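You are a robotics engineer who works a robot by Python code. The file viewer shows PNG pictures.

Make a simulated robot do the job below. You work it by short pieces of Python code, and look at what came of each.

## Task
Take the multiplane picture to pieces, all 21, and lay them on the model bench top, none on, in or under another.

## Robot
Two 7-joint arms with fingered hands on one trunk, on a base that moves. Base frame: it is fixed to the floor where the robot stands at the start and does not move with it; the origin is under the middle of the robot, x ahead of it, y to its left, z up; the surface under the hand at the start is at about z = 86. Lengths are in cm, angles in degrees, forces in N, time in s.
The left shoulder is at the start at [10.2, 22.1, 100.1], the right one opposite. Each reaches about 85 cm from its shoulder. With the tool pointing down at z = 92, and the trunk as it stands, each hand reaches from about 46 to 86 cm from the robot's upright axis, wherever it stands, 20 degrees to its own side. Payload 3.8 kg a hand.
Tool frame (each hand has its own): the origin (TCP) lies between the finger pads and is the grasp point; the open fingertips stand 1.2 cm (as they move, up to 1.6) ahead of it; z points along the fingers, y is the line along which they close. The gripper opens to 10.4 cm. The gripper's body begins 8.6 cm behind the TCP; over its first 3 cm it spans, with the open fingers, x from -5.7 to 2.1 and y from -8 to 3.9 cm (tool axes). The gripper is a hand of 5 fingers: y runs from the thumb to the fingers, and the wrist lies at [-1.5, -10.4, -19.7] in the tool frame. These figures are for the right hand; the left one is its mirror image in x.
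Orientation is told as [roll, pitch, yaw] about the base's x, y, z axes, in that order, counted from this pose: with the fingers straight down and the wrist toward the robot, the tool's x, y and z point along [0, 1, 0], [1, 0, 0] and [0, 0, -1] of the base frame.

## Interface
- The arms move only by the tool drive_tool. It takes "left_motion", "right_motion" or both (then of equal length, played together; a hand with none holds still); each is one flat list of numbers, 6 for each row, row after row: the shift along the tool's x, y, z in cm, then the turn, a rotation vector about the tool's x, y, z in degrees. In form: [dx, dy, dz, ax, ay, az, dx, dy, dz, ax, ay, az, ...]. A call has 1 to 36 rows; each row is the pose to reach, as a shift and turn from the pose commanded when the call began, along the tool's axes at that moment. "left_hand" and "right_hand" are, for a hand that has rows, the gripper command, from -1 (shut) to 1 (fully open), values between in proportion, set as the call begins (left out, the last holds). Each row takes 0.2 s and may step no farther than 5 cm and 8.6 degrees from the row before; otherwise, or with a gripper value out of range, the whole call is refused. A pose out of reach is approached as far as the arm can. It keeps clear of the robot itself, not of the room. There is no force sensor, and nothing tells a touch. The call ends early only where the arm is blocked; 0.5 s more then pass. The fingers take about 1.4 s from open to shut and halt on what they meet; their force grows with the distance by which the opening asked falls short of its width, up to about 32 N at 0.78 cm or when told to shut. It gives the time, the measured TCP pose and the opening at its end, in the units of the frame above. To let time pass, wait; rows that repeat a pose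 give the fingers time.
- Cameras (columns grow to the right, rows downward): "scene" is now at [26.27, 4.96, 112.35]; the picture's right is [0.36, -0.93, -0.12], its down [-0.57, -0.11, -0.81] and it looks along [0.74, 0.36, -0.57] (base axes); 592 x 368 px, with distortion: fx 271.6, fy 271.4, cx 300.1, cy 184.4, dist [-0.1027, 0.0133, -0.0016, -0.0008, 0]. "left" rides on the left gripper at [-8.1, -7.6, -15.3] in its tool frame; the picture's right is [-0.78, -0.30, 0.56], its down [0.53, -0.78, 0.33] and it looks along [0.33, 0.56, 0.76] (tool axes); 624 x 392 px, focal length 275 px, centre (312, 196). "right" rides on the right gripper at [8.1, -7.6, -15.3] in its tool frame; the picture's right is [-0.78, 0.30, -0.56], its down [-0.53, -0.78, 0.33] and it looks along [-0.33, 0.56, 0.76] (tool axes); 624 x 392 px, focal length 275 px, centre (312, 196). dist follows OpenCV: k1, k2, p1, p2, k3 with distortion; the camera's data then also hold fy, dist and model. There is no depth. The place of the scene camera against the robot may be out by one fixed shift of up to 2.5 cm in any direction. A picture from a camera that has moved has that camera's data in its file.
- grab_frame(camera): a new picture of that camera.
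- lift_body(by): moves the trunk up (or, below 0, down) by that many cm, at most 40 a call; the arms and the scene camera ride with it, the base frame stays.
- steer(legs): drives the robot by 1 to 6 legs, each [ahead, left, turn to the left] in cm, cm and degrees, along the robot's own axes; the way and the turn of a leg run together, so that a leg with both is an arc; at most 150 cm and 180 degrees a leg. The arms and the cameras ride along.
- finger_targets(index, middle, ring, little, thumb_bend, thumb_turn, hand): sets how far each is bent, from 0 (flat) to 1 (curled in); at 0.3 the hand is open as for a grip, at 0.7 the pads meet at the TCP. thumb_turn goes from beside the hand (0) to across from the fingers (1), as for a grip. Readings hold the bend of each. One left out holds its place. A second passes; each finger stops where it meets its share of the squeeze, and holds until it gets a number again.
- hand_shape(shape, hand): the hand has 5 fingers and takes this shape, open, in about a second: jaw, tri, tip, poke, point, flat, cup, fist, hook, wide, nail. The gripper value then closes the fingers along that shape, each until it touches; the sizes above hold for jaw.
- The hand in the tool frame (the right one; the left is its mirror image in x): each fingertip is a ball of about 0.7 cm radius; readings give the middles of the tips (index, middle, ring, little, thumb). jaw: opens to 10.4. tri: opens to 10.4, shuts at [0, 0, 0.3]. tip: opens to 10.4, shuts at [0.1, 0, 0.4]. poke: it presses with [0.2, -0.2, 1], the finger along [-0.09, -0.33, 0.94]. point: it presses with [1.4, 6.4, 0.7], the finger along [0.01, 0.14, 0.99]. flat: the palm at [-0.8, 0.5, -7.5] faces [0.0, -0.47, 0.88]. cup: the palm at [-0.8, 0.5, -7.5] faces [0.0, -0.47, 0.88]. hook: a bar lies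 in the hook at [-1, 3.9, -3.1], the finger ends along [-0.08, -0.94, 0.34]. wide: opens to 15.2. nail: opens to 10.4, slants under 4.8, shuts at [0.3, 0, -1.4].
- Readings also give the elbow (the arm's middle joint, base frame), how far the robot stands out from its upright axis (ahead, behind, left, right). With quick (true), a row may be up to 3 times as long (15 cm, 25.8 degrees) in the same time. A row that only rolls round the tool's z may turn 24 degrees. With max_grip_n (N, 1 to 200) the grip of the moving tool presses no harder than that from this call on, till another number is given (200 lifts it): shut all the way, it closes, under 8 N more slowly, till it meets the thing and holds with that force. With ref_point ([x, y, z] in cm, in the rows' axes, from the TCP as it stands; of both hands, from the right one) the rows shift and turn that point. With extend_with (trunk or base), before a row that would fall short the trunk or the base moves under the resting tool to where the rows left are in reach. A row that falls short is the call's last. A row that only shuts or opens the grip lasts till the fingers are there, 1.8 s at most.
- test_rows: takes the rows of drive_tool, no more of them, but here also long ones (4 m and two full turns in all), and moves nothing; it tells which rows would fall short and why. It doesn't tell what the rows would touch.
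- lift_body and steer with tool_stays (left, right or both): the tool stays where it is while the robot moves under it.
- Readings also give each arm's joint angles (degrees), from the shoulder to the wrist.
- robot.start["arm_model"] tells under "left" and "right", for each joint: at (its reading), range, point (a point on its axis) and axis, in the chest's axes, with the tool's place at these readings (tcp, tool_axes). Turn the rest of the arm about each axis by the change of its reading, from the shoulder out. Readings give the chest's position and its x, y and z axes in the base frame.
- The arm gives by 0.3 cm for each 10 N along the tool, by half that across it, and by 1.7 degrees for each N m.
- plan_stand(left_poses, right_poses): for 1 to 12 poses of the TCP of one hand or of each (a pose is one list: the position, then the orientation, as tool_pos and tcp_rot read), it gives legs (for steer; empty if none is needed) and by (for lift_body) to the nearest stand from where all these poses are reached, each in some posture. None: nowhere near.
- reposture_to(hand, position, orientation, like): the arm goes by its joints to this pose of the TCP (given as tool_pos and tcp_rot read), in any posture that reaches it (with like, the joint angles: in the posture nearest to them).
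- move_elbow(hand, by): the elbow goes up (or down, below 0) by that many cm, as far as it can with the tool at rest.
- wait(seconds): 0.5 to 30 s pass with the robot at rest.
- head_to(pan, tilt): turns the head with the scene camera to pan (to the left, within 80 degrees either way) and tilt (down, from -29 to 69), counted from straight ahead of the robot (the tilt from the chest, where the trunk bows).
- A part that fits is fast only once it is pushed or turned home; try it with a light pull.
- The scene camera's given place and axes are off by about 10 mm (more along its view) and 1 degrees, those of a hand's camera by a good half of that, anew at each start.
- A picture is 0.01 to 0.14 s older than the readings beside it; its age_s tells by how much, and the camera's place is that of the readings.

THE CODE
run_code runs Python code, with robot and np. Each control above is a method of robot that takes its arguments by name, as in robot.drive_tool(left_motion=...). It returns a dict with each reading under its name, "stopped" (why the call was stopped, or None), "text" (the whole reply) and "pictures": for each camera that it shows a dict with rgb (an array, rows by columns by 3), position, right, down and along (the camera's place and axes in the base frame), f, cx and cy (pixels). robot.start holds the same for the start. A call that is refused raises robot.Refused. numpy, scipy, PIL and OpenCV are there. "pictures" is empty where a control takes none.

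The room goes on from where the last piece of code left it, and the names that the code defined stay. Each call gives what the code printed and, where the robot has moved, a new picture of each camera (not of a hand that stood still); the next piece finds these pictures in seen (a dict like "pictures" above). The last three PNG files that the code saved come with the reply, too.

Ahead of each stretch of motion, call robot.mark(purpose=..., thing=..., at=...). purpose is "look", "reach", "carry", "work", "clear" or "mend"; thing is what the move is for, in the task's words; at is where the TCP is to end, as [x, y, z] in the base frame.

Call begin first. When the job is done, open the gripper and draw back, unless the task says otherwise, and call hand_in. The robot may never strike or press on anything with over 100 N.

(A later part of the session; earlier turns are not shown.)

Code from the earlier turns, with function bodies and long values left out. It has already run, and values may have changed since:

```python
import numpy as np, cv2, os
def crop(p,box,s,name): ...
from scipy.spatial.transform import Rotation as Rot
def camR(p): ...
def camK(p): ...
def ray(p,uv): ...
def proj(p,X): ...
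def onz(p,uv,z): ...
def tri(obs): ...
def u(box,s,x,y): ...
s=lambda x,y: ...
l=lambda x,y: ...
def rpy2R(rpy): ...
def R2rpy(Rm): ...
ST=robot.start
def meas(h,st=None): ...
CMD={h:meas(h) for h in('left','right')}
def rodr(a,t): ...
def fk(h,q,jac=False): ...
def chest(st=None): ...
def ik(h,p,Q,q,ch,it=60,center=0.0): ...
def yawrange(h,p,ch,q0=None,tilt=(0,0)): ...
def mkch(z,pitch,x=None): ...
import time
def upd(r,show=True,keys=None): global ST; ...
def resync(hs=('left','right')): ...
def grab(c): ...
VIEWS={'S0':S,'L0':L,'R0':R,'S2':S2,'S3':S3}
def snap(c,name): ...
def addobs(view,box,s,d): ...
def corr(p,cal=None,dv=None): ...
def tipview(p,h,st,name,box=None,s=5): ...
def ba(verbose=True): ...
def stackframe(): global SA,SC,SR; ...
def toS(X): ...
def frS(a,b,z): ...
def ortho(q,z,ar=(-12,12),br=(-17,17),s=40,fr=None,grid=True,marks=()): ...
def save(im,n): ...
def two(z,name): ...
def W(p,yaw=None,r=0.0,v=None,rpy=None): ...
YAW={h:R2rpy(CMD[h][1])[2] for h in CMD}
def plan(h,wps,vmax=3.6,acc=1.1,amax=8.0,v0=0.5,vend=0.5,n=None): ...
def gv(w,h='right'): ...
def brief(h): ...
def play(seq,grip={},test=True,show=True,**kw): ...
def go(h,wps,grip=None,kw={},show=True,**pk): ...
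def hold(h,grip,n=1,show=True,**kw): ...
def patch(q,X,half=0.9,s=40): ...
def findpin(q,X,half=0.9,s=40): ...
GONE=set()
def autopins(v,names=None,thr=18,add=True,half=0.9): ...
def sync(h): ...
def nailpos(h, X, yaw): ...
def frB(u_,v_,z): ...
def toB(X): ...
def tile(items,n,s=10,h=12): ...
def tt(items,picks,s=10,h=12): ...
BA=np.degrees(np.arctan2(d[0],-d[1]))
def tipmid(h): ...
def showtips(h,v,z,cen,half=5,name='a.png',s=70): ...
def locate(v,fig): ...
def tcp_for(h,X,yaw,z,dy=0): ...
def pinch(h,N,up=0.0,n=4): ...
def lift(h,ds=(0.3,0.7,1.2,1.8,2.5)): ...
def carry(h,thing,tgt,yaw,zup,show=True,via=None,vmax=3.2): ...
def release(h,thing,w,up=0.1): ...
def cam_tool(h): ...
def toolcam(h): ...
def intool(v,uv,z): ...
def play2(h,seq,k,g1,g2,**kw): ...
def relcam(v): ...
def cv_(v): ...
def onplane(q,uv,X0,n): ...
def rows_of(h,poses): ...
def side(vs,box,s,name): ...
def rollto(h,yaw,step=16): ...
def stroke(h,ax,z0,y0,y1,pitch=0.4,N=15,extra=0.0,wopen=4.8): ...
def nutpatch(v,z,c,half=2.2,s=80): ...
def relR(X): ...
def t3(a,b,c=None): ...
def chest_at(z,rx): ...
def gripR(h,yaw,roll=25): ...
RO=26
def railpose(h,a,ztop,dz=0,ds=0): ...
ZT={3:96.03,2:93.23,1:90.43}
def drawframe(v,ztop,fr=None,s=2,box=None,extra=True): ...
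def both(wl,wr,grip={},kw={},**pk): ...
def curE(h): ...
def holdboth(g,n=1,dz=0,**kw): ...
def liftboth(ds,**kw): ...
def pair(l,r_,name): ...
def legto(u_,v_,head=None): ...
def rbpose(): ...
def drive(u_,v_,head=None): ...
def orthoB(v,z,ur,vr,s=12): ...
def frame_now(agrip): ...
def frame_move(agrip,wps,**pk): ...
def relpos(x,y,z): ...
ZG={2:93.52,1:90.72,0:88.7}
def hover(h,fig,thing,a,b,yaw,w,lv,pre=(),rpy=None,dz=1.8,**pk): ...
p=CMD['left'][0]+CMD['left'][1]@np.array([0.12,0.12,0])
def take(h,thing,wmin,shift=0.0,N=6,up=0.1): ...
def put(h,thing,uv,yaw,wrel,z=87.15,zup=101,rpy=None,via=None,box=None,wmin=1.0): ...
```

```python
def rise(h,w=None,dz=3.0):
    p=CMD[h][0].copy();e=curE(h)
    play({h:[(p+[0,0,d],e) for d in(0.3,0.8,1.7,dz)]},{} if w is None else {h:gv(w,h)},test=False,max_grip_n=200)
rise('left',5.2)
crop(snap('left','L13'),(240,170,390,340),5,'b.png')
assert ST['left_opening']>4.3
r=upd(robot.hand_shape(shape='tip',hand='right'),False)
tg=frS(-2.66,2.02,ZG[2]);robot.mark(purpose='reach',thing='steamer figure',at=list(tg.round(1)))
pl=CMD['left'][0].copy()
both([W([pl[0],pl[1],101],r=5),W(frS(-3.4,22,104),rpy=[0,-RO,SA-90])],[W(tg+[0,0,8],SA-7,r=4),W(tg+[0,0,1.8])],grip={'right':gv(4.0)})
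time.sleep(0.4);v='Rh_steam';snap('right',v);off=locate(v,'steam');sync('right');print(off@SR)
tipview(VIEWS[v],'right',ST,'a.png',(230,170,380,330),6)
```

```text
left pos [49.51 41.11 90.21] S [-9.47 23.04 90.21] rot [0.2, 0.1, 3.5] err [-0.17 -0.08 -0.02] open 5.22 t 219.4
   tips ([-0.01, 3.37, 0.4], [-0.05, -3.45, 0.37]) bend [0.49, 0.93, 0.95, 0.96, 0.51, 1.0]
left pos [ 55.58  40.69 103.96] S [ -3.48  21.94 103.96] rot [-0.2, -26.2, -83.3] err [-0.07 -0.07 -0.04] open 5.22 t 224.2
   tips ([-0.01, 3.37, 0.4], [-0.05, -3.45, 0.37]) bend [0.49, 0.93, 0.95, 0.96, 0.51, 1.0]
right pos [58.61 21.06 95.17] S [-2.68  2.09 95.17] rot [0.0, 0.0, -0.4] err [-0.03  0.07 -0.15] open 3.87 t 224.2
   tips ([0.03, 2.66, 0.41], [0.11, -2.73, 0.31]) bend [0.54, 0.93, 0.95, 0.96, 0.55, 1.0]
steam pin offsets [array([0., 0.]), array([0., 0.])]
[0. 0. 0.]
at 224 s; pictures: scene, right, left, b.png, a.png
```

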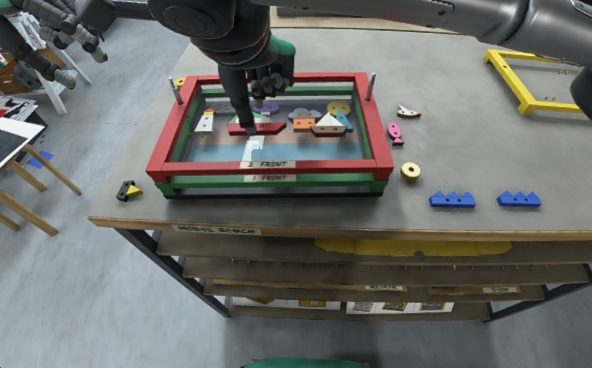

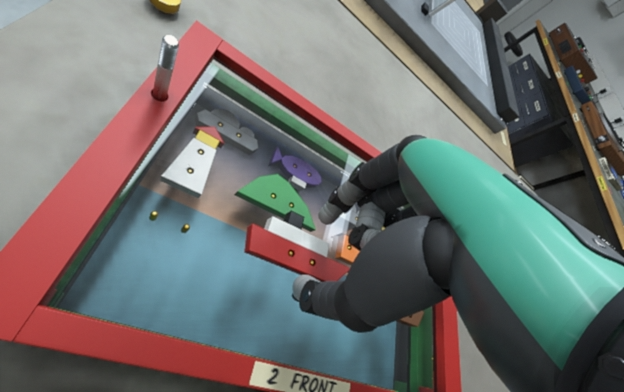

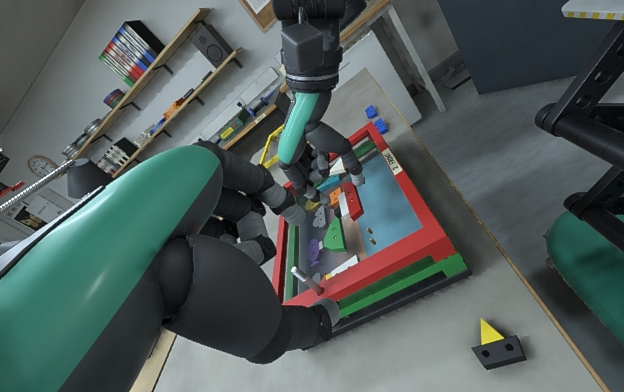

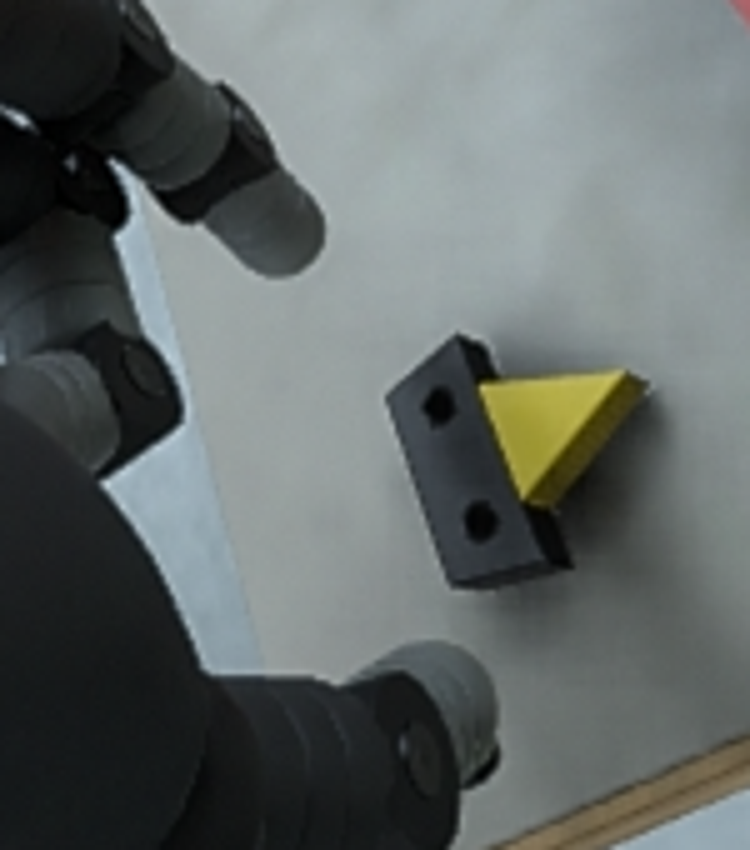

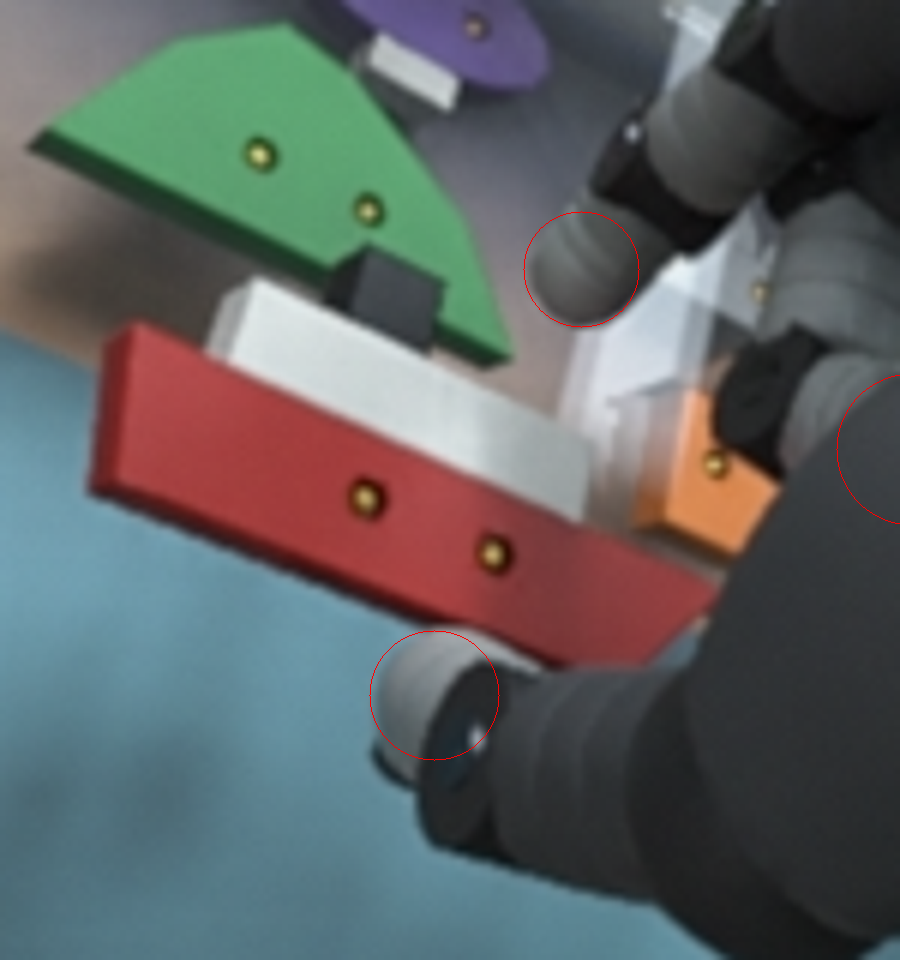

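```python
def descend(h,lv,dxy=(0,0),press=0.1):
    p=CMD[h][0]+SR@np.array([dxy[0],dxy[1],0])
    go(h,[W([p[0],p[1],ZG[lv]+1.0],r=0.3),W([p[0],p[1],ZG[lv]-press],v=0.45)],vend=0.25,v0=0.3)
    assert ST[h+'_tool_pos'][2]<ZG[lv]+0.3,'stands too high'
descend('right',2,(0.03,0.08))
take('right','steamer figure',2.0)
```

```text
right pos [58.64 21.12 93.62] S [-2.65  2.15 93.62] rot [0.1, 0.0, -0.4] err [ 0.01 -0.02  0.2 ] open 3.91 t 225.1
   tips ([0.03, 2.66, 0.41], [0.11, -2.73, 0.31]) bend [0.54, 0.93, 0.95, 0.96, 0.55, 1.0]
right pos [58.64 21.09 93.63] S [-2.65  2.12 93.63] rot [0.1, -0.1, -0.4] err [ 0.01 -0.05  0.11] open 2.27 t 227.2
   tips ([-0.02, 1.94, 0.35], [-0.01, -2.0, 0.26]) bend [0.6, 0.99, 1.0, 1.0, 0.61, 1.0]
right pos [58.66 21.16 95.43] S [-2.62  2.18 95.43] rot [0.1, 0.1, -0.3] err [ 0.03  0.02 -0.09] open 2.29 t 228.4
   tips ([-0.02, 1.94, 0.35], [-0.01, -2.0, 0.26]) bend [0.6, 1.0, 1.0, 1.0, 0.61, 1.0]
at 228 s; pictures: scene, right, a.png
```

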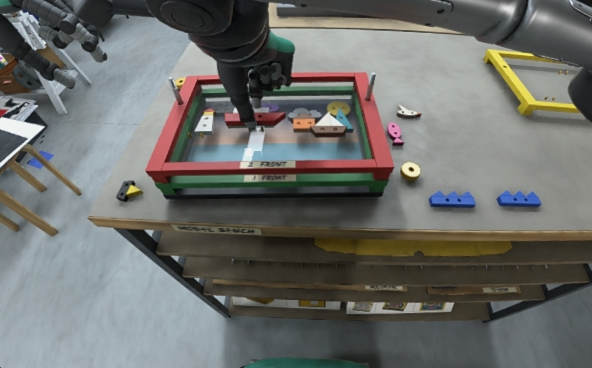

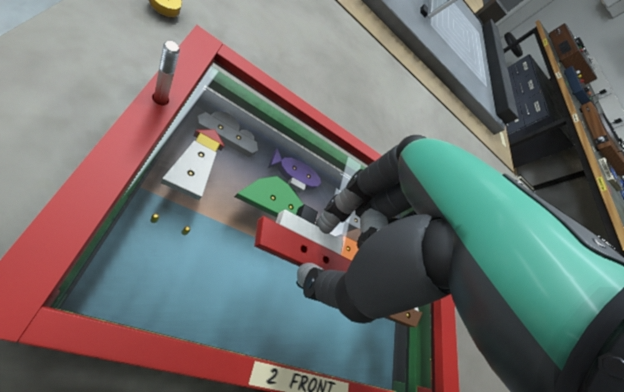

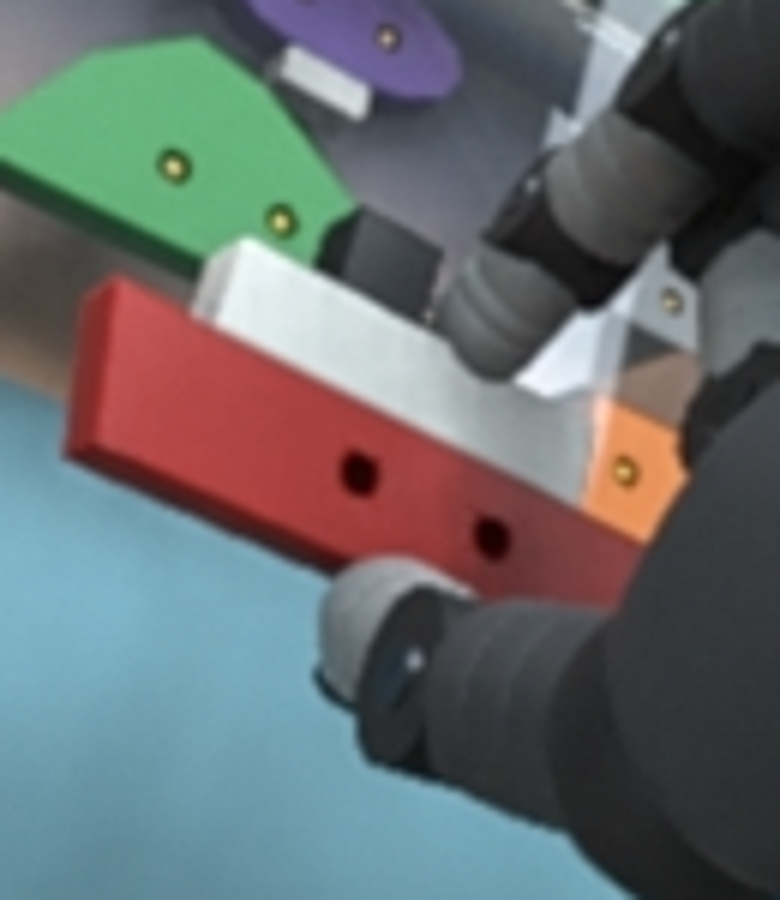

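```python
GONE.add('steam')
def release(h,thing,w,up=0.1):
    robot.mark(purpose='clear',thing=thing,at=list((CMD[h][0]+[0,0,5]).round(1)))
    play({h:[(CMD[h][0]+[0,0,up],curE(h))]*3},{h:gv(w,h)},test=False,max_grip_n=200)
put('right','steamer figure',(25,64),-7,4.6,z=87.22)
```

```text
right pos [ 73.32 -16.76  87.57] S [  7.67 -37.15  87.57] rot [-0.2, -0.3, -3.3] err [-0.03 -0.05  0.35] open 2.22 t 233.4
   tips ([0.08, 1.93, 0.42], [-0.01, -2.0, 0.26]) bend [0.6, 1.0, 1.0, 1.0, 0.62, 1.0]
right pos [ 73.35 -16.75  87.52] S [  7.7  -37.14  87.52] rot [-0.2, -0.3, -3.3] err [ 0.   -0.04  0.22] open 4.49 t 235.2
   tips ([0.09, 3.0, 0.37], [-0.02, -3.1, 0.34]) bend [0.52, 0.93, 0.96, 0.96, 0.54, 1.0]
at 235 s; pictures: scene, right, b.png
```

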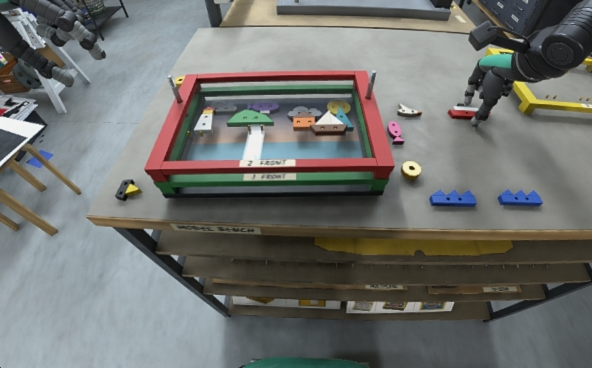

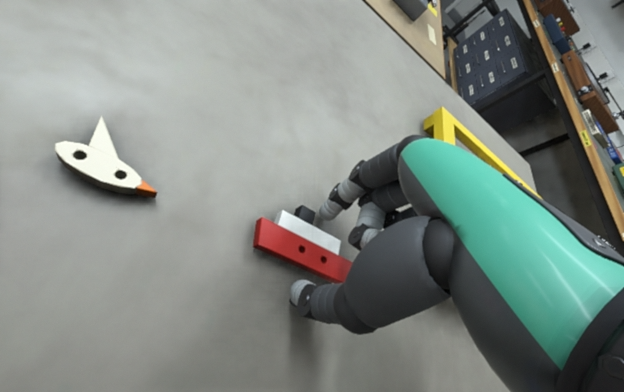

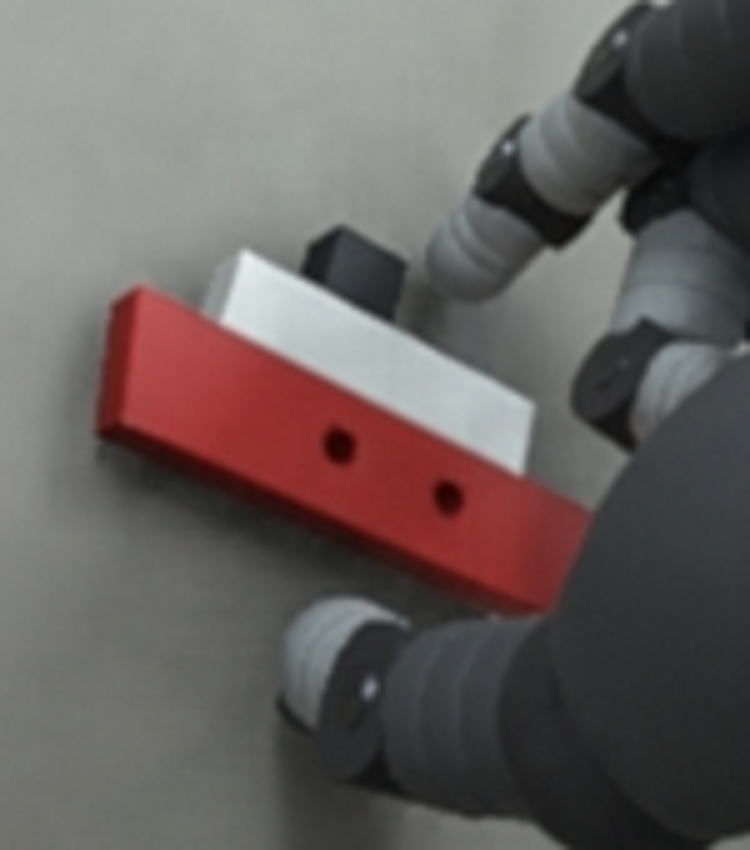

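```python
def blend(h,k=0.5):
    p,Q=meas(h);p0,Q0=CMD[h]
    CMD[h]=(p0+k*(p-p0),Q0@Rot.from_rotvec(k*Rot.from_matrix(Q0.T@Q).as_rotvec()).as_matrix())
    y=R2rpy(CMD[h][1])[2];YAW[h]=y+360*np.round((YAW[h]-y)/360)
def put(h,thing,uv,yaw,wrel,z=87.15,zup=101,rpy=None,via=None,wmin=1.0):
    assert ST[h+'_opening']>wmin
    blend(h);tgt=frB(uv[0],uv[1],z);robot.mark(purpose='carry',thing=thing,at=list(tgt.round(1)))
    p=CMD[h][0].copy();e=rpy if rpy is not None else [0,0,BA+yaw];w0=ST[h+'_opening']
    go(h,[W([p[0],p[1],zup],r=2.5)]+(via or [])+[W([tgt[0],tgt[1],zup],rpy=e,r=4),W(tgt+[0,0,1.5],r=0.4),W(tgt,v=0.5)],vend=0.25,vmax=3.0)
    assert ST[h+'_opening']>w0-0.6,'lost'
    release(h,thing,wrel,up=0.08)
    assert ST[h+'_opening']>wrel-0.7,'not open'
    time.sleep(0.2);v='put_'+thing;snap(h,v)
    crop(VIEWS[v],(240,170,390,340) if h=='left' else (234,160,384,330),5,'b.png')
def upfrom(h,z=101.5):
    p=CMD[h][0].copy();return [W(p+[0,0,2.5],r=1.0),W([p[0],p[1],z],r=5)]
v,off=hover('right','sail','sailboat figure',-3.04,-8.71,57.7,5.1,2,pre=upfrom('right')+[W(frS(-3.04,-8.71,101.5),SA+57.7,r=3)])
print(off@SR);showtips('right',v,93.28,(-3,-8.7),half=4.5)
```

```text
right pos [59.62 10.3  95.59] S [-2.89 -8.71 95.59] rot [0.1, -0.1, 64.1] err [0.15 0.01 0.27] open 4.89 t 238.9
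   tips ([0.02, 3.15, 0.4], [-0.04, -3.21, 0.29]) bend [0.5, 0.93, 0.95, 0.96, 0.52, 1.0]
sail pin offsets [array([0.15, 0.02]), array([0.15, 0.02])]
[0.15 0.02 0.  ]
tips in S [array([-1.22, -6.04, 95.2 ]), array([ -4.58, -11.45,  95.29])]
at 239 s; pictures: scene, right, a.png
```

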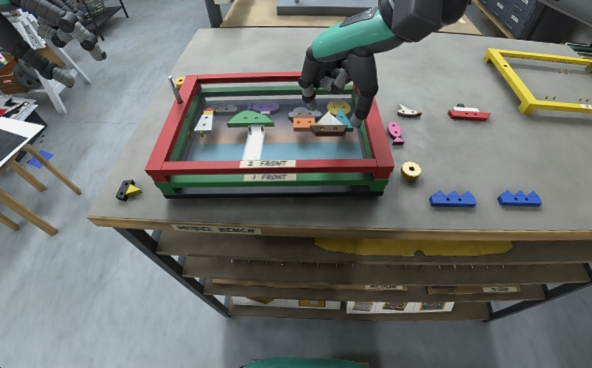

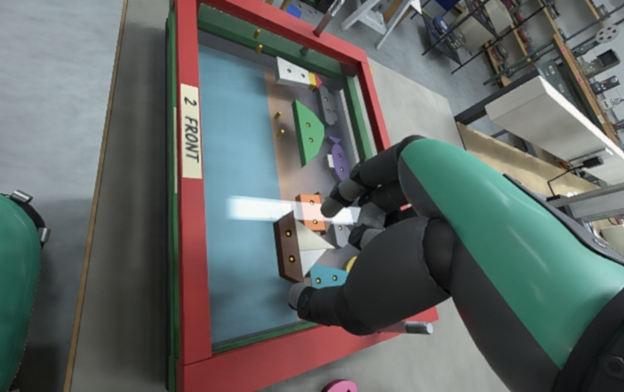

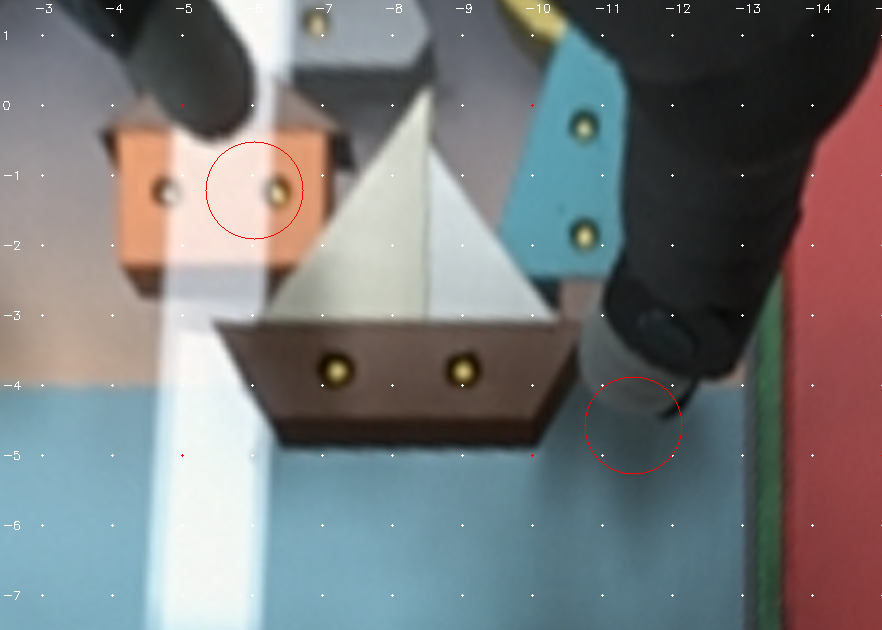

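```python
descend('right',2,(0.0,0.0),press=0.03)
take('right','sailboat figure',3.0)
```

```text
right pos [59.51 10.21 93.65] S [-3.01 -8.79 93.65] rot [0.0, -0.2, 64.1] err [-0.11 -0.09  0.16] open 4.98 t 240.1
   tips ([0.02, 3.15, 0.4], [-0.04, -3.21, 0.29]) bend [0.5, 0.93, 0.95, 0.96, 0.52, 1.0]
right pos [59.54 10.22 93.65] S [-2.98 -8.79 93.65] rot [0.0, -0.1, 64.1] err [-0.08 -0.08  0.06] open 3.38 t 241.3
   tips ([-0.04, 2.3, 0.34], [0.01, -2.67, 0.33]) bend [0.57, 0.94, 0.96, 0.97, 0.56, 1.0]
right pos [59.6  10.19 95.4 ] S [-2.93 -8.82 95.4 ] rot [0.1, -0.1, 64.1] err [-0.02 -0.11 -0.19] open 3.32 t 242.6
   tips ([-0.04, 2.3, 0.34], [0.01, -2.67, 0.33]) bend [0.57, 1.0, 1.0, 1.0, 0.56, 1.0]
at 243 s; pictures: scene, right, a.png
```

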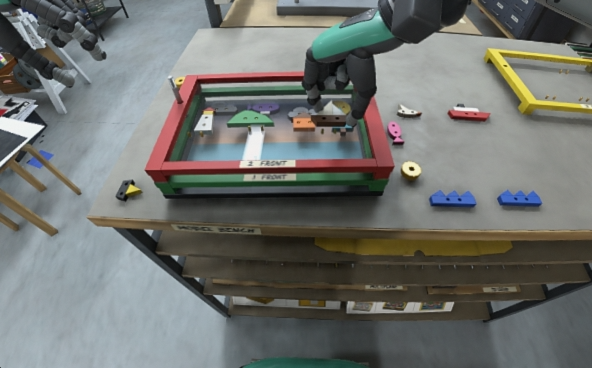

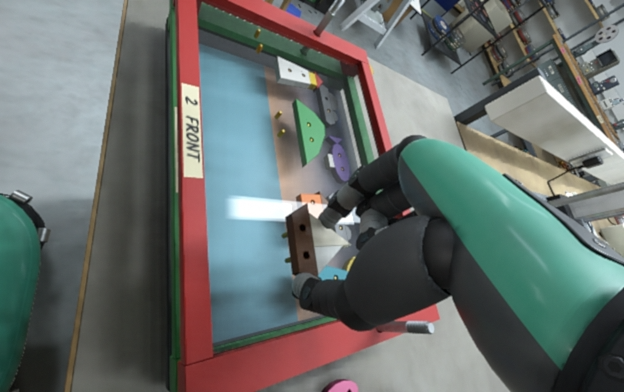

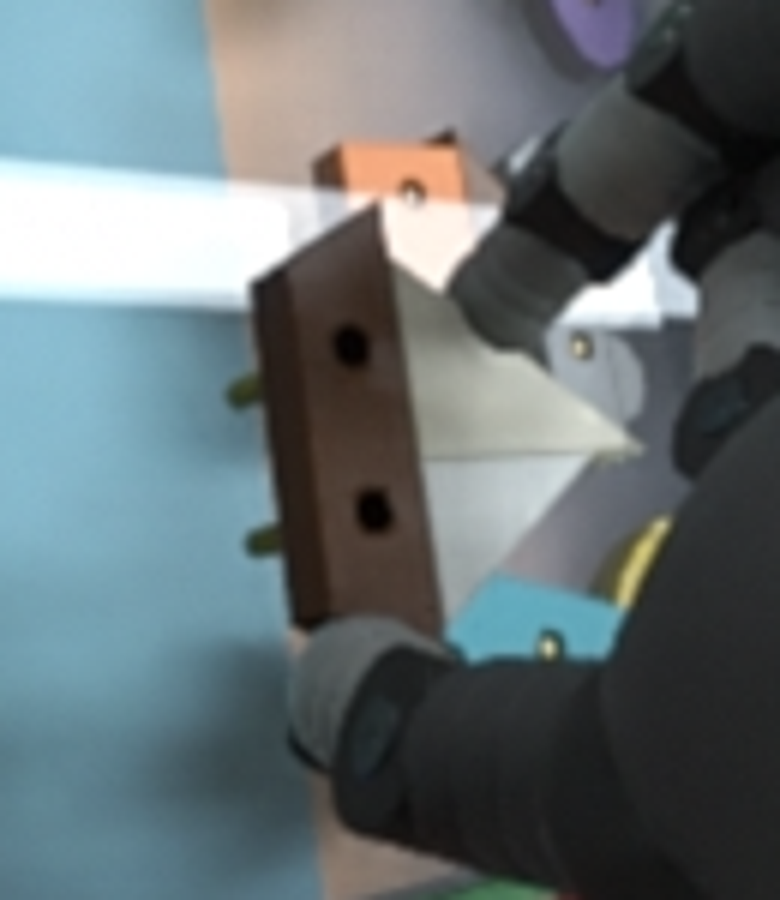

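```python
GONE.add('sail')
put('right','sailboat figure',(12,68.5),57.7,5.4,z=87.2)
```

```text
right pos [ 60.58 -22.02  87.23] S [ -5.58 -40.94  87.23] rot [-0.3, 0.1, 61.1] err [-0.06 -0.05  0.03] open 3.33 t 247.2
   tips ([-0.04, 2.3, 0.34], [0.01, -2.67, 0.33]) bend [0.57, 1.0, 1.0, 1.0, 0.56, 1.0]
right pos [ 60.48 -21.96  87.4 ] S [ -5.68 -40.87  87.4 ] rot [-0.2, 0.0, 61.0] err [-0.16  0.01  0.12] open 5.44 t 249.2
   tips ([0.0, 3.38, 0.37], [-0.06, -3.51, 0.29]) bend [0.49, 0.93, 0.95, 0.96, 0.49, 1.0]
at 249 s; pictures: scene, right, b.png
```

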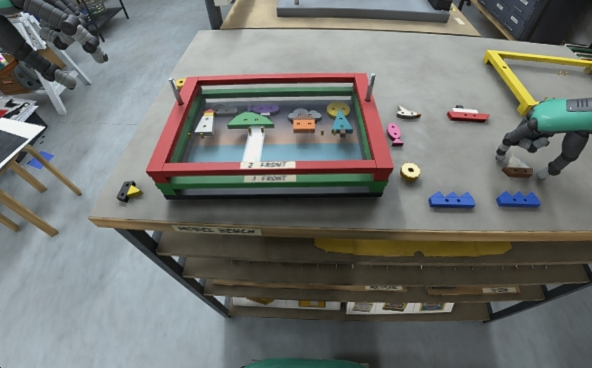

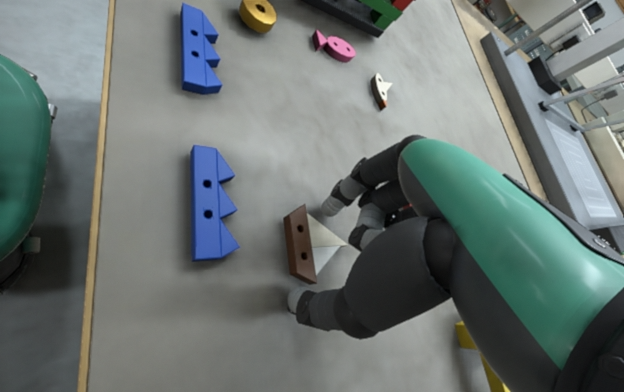

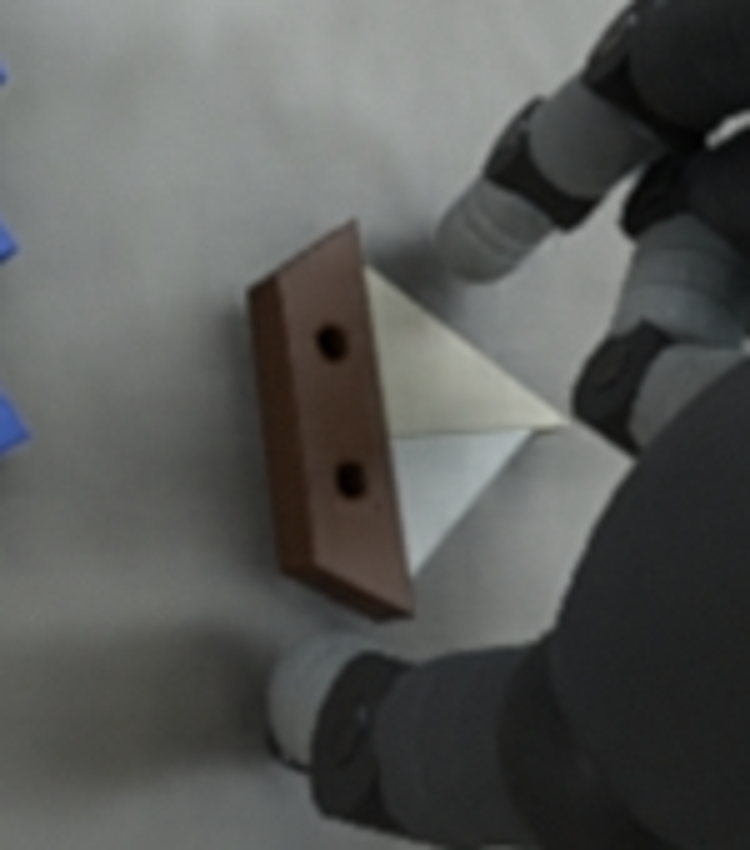

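```python
AG=-3.3
pl,el=railpose('left',AG,ZT[2],ds=0.3);pr,er=railpose('right',AG,ZT[2])
robot.mark(purpose='reach',thing='red frame 2',at=list(pr.round(1)))
go('right',upfrom('right',102)+[W(pr+[0,0,9.5],rpy=er)])
for h in('left','right'): upd(robot.hand_shape(shape='tri',hand=h),False)
blend('left');blend('right')
both([W(pl+[0,0,8],rpy=el,r=3),W(pl+[0,0,3.5])],[W(pr+[0,0,3.5],rpy=er)],grip={'left':gv(3.8),'right':gv(4.2)},vmax=2.0)
time.sleep(0.4);snap('left','L14');snap('right','R37')
save(np.hstack([drawframe('L14',ZT[2],s=2,box=(160,60,530,392)),drawframe('R37',ZT[2],s=2,box=(94,60,464,392))]),'a.png')
```

```text
right pos [ 59.9    4.1  102.41] S [ -3.31 -14.91 102.41] rot [0.1, -25.8, 96.6] err [-0.02  0.09  0.08] open 5.44 t 252.4
   tips ([0.0, 3.38, 0.37], [-0.06, -3.51, 0.29]) bend [0.49, 0.93, 0.95, 0.96, 0.49, 1.0]
left pos [56.44 34.22 96.2 ] S [-3.36 15.41 96.2 ] rot [0.1, -26.1, -83.5] err [-0.07  0.1  -0.13] open 3.44 t 256.2
   tips [[-0.85, 2.61, 0.38], [0.9, 2.55, 0.38], [2.47, -0.7, -5.52], [3.65, -0.79, -6.18], [0.06, -2.58, 0.26]] bend [0.55, 0.55, 0.95, 0.96, 0.57, 1.0]
right pos [59.8   4.12 96.34] S [ -3.41 -14.88  96.34] rot [0.1, -25.8, 96.5] err [-0.12  0.11  0.01] open 4.01 t 256.2
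   tips [[0.91, 2.64, 0.43], [-0.75, 2.88, 0.49], [-2.48, -0.67, -5.5], [-3.6, -0.74, -6.2], [0.07, -2.77, 0.31]] bend [0.54, 0.54, 0.95, 0.96, 0.55, 1.0]
at 256 s; pictures: scene, right, left, a.png
```

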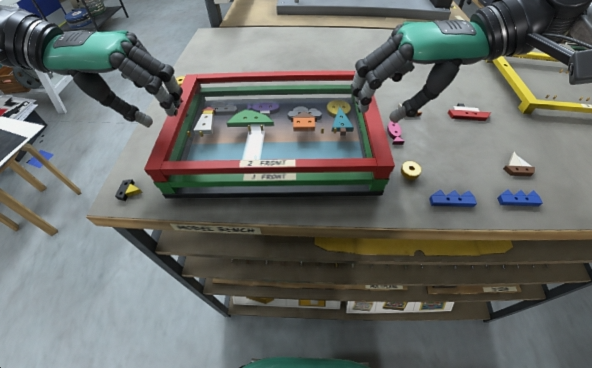

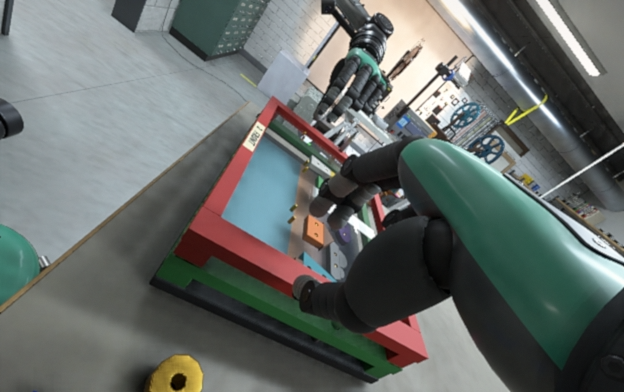

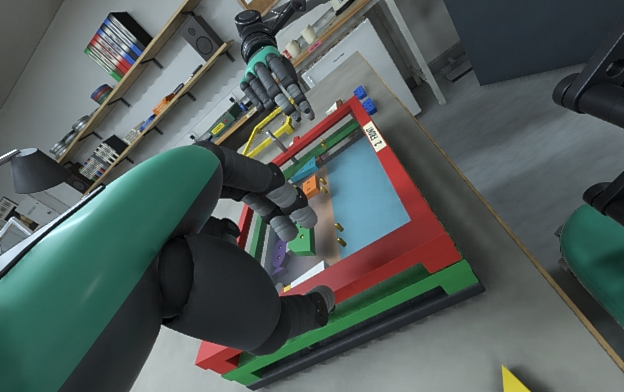

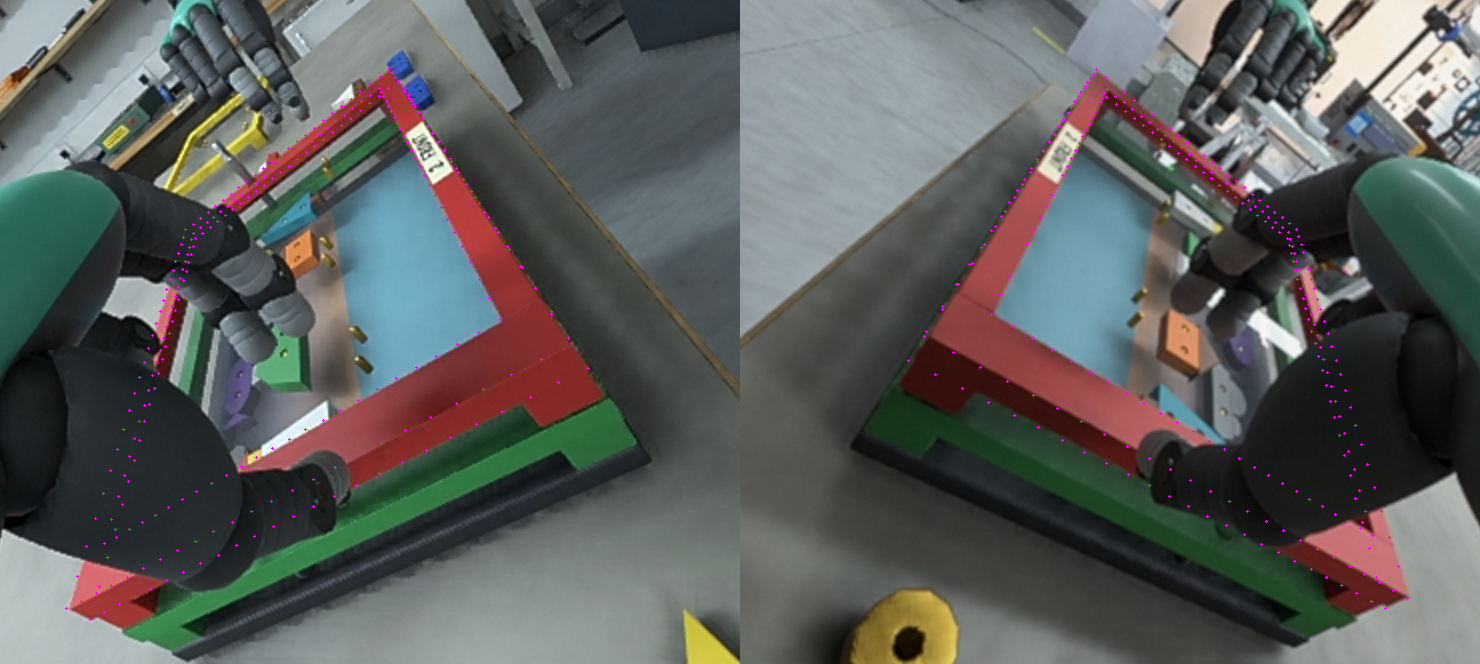

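```python
blend('left');blend('right')
pl,el=railpose('left',AG,ZT[2],ds=0.27,dz=-0.05);pr,er=railpose('right',AG,ZT[2],dz=-0.05)
both([W(pl+[0,0,1.5],rpy=el,r=0.3),W(pl,v=0.5)],[W(pr+[0,0,1.5],rpy=er,r=0.3),W(pr,v=0.5)],vend=0.3)
assert max(ST['left_tool_pos'][2],ST['right_tool_pos'][2])<ZT[2]-0.2
robot.mark(purpose='work',thing='red frame 2',at=list((pl+[0,0,10]).round(1)))
pl2,_=railpose('left',AG,ZT[2],dz=-0.05)
play({'left':[((pl+pl2)/2,el),(pl2,el),(pl2,el),(pl2,el)],'right':[(pr,er)]*4},{'left':-1,'right':-1},test=False,max_grip_n=26)
assert ST['left_opening']>1.3 and ST['right_opening']>1.3
time.sleep(0.2);snap('left','L15');snap('right','R38');pair('L15','R38','a.png')
liftboth((0.2,0.5,0.9,1.3))
time.sleep(0.3);snap('left','L16');snap('right','R39');pair('L16','R39','b.png')
```

```text
left pos [56.64 34.   92.75] S [-3.18 15.17 92.75] rot [0.1, -26.1, -83.5] err [ 0.13 -0.09 -0.03] open 3.58 t 257.7
   tips [[-0.85, 2.61, 0.38], [0.9, 2.55, 0.38], [2.47, -0.7, -5.52], [3.65, -0.79, -6.18], [0.06, -2.58, 0.26]] bend [0.55, 0.55, 0.95, 0.96, 0.57, 1.0]
right pos [59.94  4.01 92.76] S [ -3.28 -15.    92.76] rot [0.1, -25.8, 96.5] err [ 0.02  0.   -0.02] open 4.18 t 257.7
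   tips [[0.94, 2.8, 0.39], [-0.75, 2.88, 0.49], [-2.48, -0.67, -5.5], [-3.6, -0.74, -6.2], [-0.01, -2.87, 0.28]] bend [0.54, 0.54, 0.95, 0.96, 0.54, 1.0]
left pos [56.54 33.73 92.87] S [-3.31 14.91 92.87] rot [0.2, -26.2, -83.6] err [-0.   -0.09  0.09] open 1.87 t 259.0
   tips [[-0.91, 1.57, 0.34], [0.95, 1.7, 0.4], [2.49, -0.77, -5.89], [3.61, -0.73, -6.49], [0.04, -1.76, 0.39]] bend [0.63, 0.63, 0.98, 0.99, 0.62, 1.0]
right pos [59.83  4.04 92.79] S [ -3.39 -14.96  92.79] rot [0.0, -25.8, 96.5] err [-0.09  0.03  0.01] open 1.99 t 259.0
   tips [[0.87, 1.62, 0.43], [-0.81, 1.63, 0.32], [-2.55, -0.72, -5.69], [-3.62, -0.82, -6.35], [-0.03, -1.83, 0.26]] bend [0.63, 0.62, 0.96, 0.97, 0.62, 1.0]
left pos [56.47 33.67 94.16] S [-3.39 14.86 94.16] rot [0.0, -26.1, -83.5] err [-0.07 -0.15  0.08] open 1.72 t 260.3
   tips [[-0.91, 1.57, 0.34], [0.97, 1.59, 0.35], [2.52, -0.54, -6.51], [3.67, -0.49, -6.98], [0.04, -1.76, 0.39]] bend [0.63, 0.63, 1.0, 1.0, 0.62, 1.0]
right pos [60.05  4.   94.05] S [ -3.18 -15.02  94.05] rot [0.2, -25.8, 96.4] err [ 0.13 -0.01 -0.03] open 1.58 t 260.3
   tips [[0.91, 1.49, 0.45], [-0.68, 1.55, 0.43], [-2.49, -0.5, -6.48], [-3.72, -0.6, -6.94], [0.11, -1.76, 0.29]] bend [0.63, 0.63, 1.0, 1.0, 0.62, 1.0]
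at 260 s; pictures: scene, right, left, a.png, b.png
```

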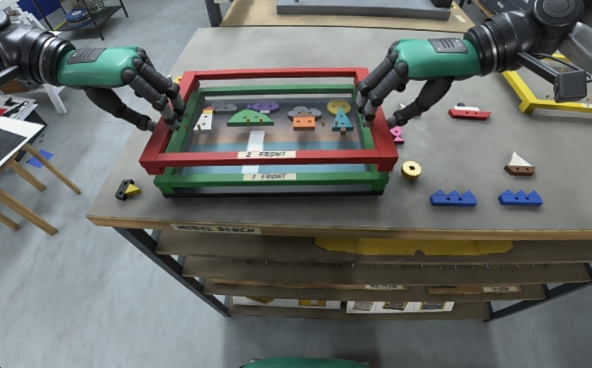

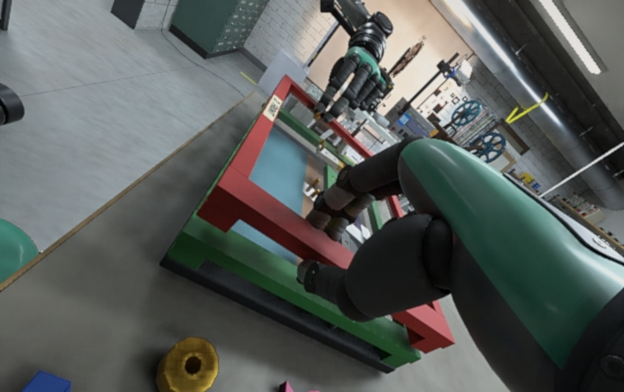

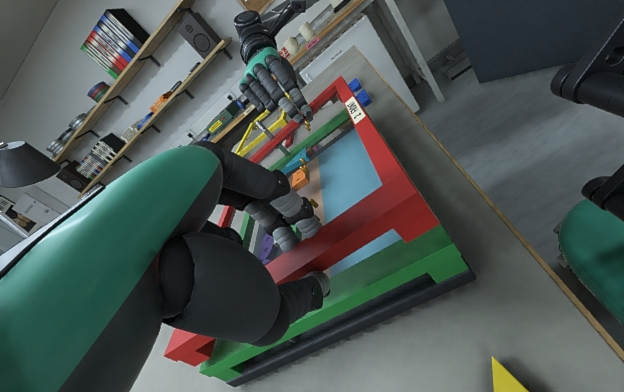

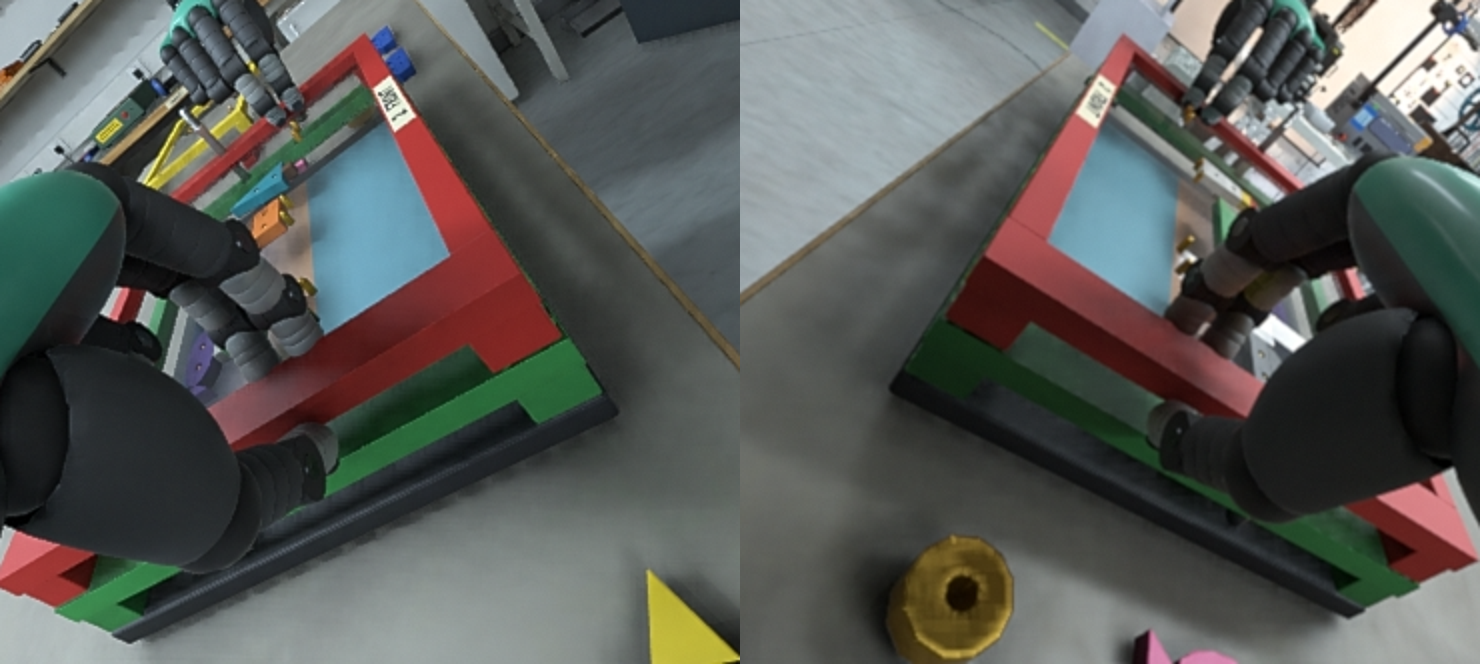

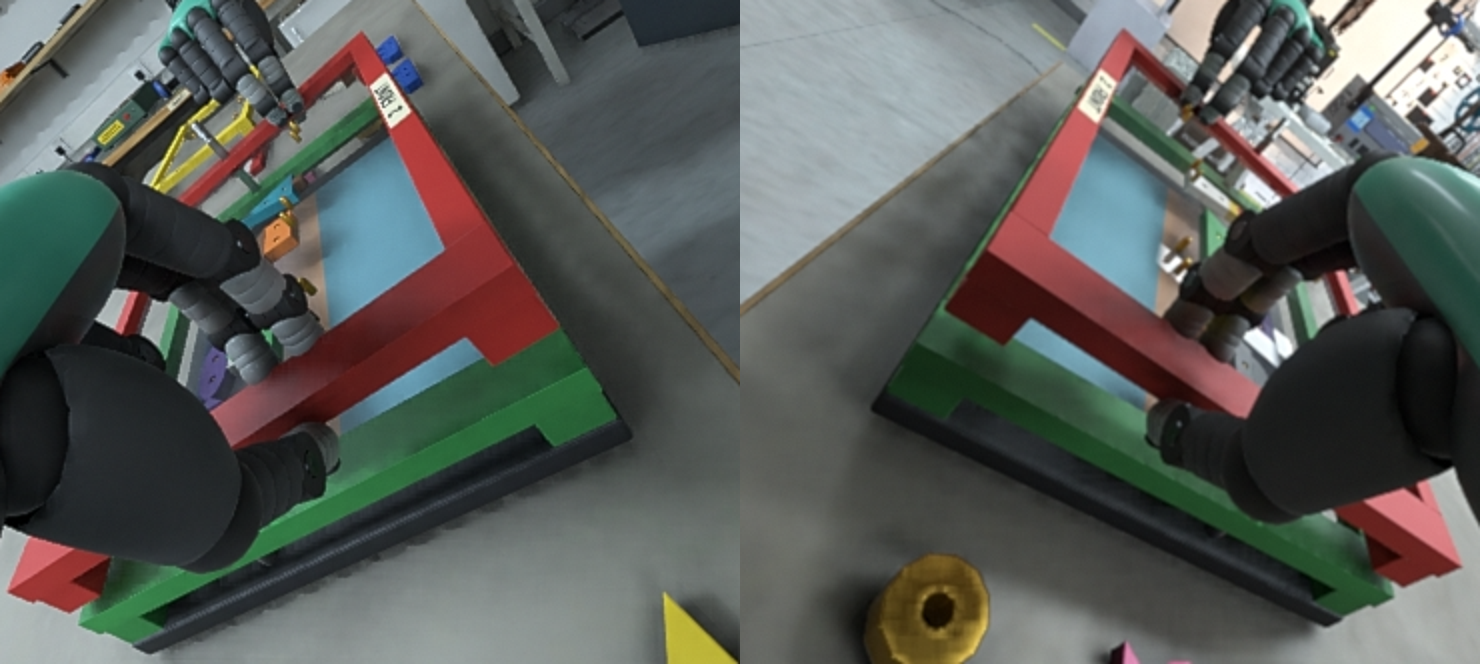

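```python
liftboth((0.4,0.9,1.5,2.2,3.0,3.8,4.6,5.4,6.3,7.3,8.2,8.8))
time.sleep(0.3);snap('left','L17');snap('right','R40');pair('L17','R40','a.png')
def diffimg(v1,v2): return (VIEWS[v1]['rgb']//2+VIEWS[v2]['rgb']//2)
save(np.hstack([cv2.resize(diffimg('L16','L17')[60:392,160:530],None,fx=2,fy=2),cv2.resize(diffimg('R39','R40')[60:392,94:464],None,fx=2,fy=2)]),'b.png')
```

```text
left pos [ 56.62  33.67 102.92] S [ -3.24  14.84 102.92] rot [0.1, -26.1, -83.5] err [ 0.08 -0.15  0.04] open 1.79 t 263.3
   tips [[-0.78, 1.63, 0.4], [0.95, 1.65, 0.39], [2.52, -0.54, -6.51], [3.69, -0.48, -7.06], [0.04, -1.76, 0.39]] bend [0.63, 0.63, 1.0, 1.0, 0.62, 1.0]
right pos [ 59.8    4.01 102.71] S [ -3.42 -14.98 102.71] rot [0.0, -25.9, 96.3] err [-0.12  0.   -0.17] open 1.57 t 263.3
   tips [[1.0, 1.65, 0.44], [-0.68, 1.55, 0.43], [-2.66, -0.54, -6.52], [-3.73, -0.43, -6.97], [0.11, -1.76, 0.29]] bend [0.63, 0.63, 1.0, 1.0, 0.62, 1.0]
at 263 s; pictures: scene, right, left, a.png, b.png
```

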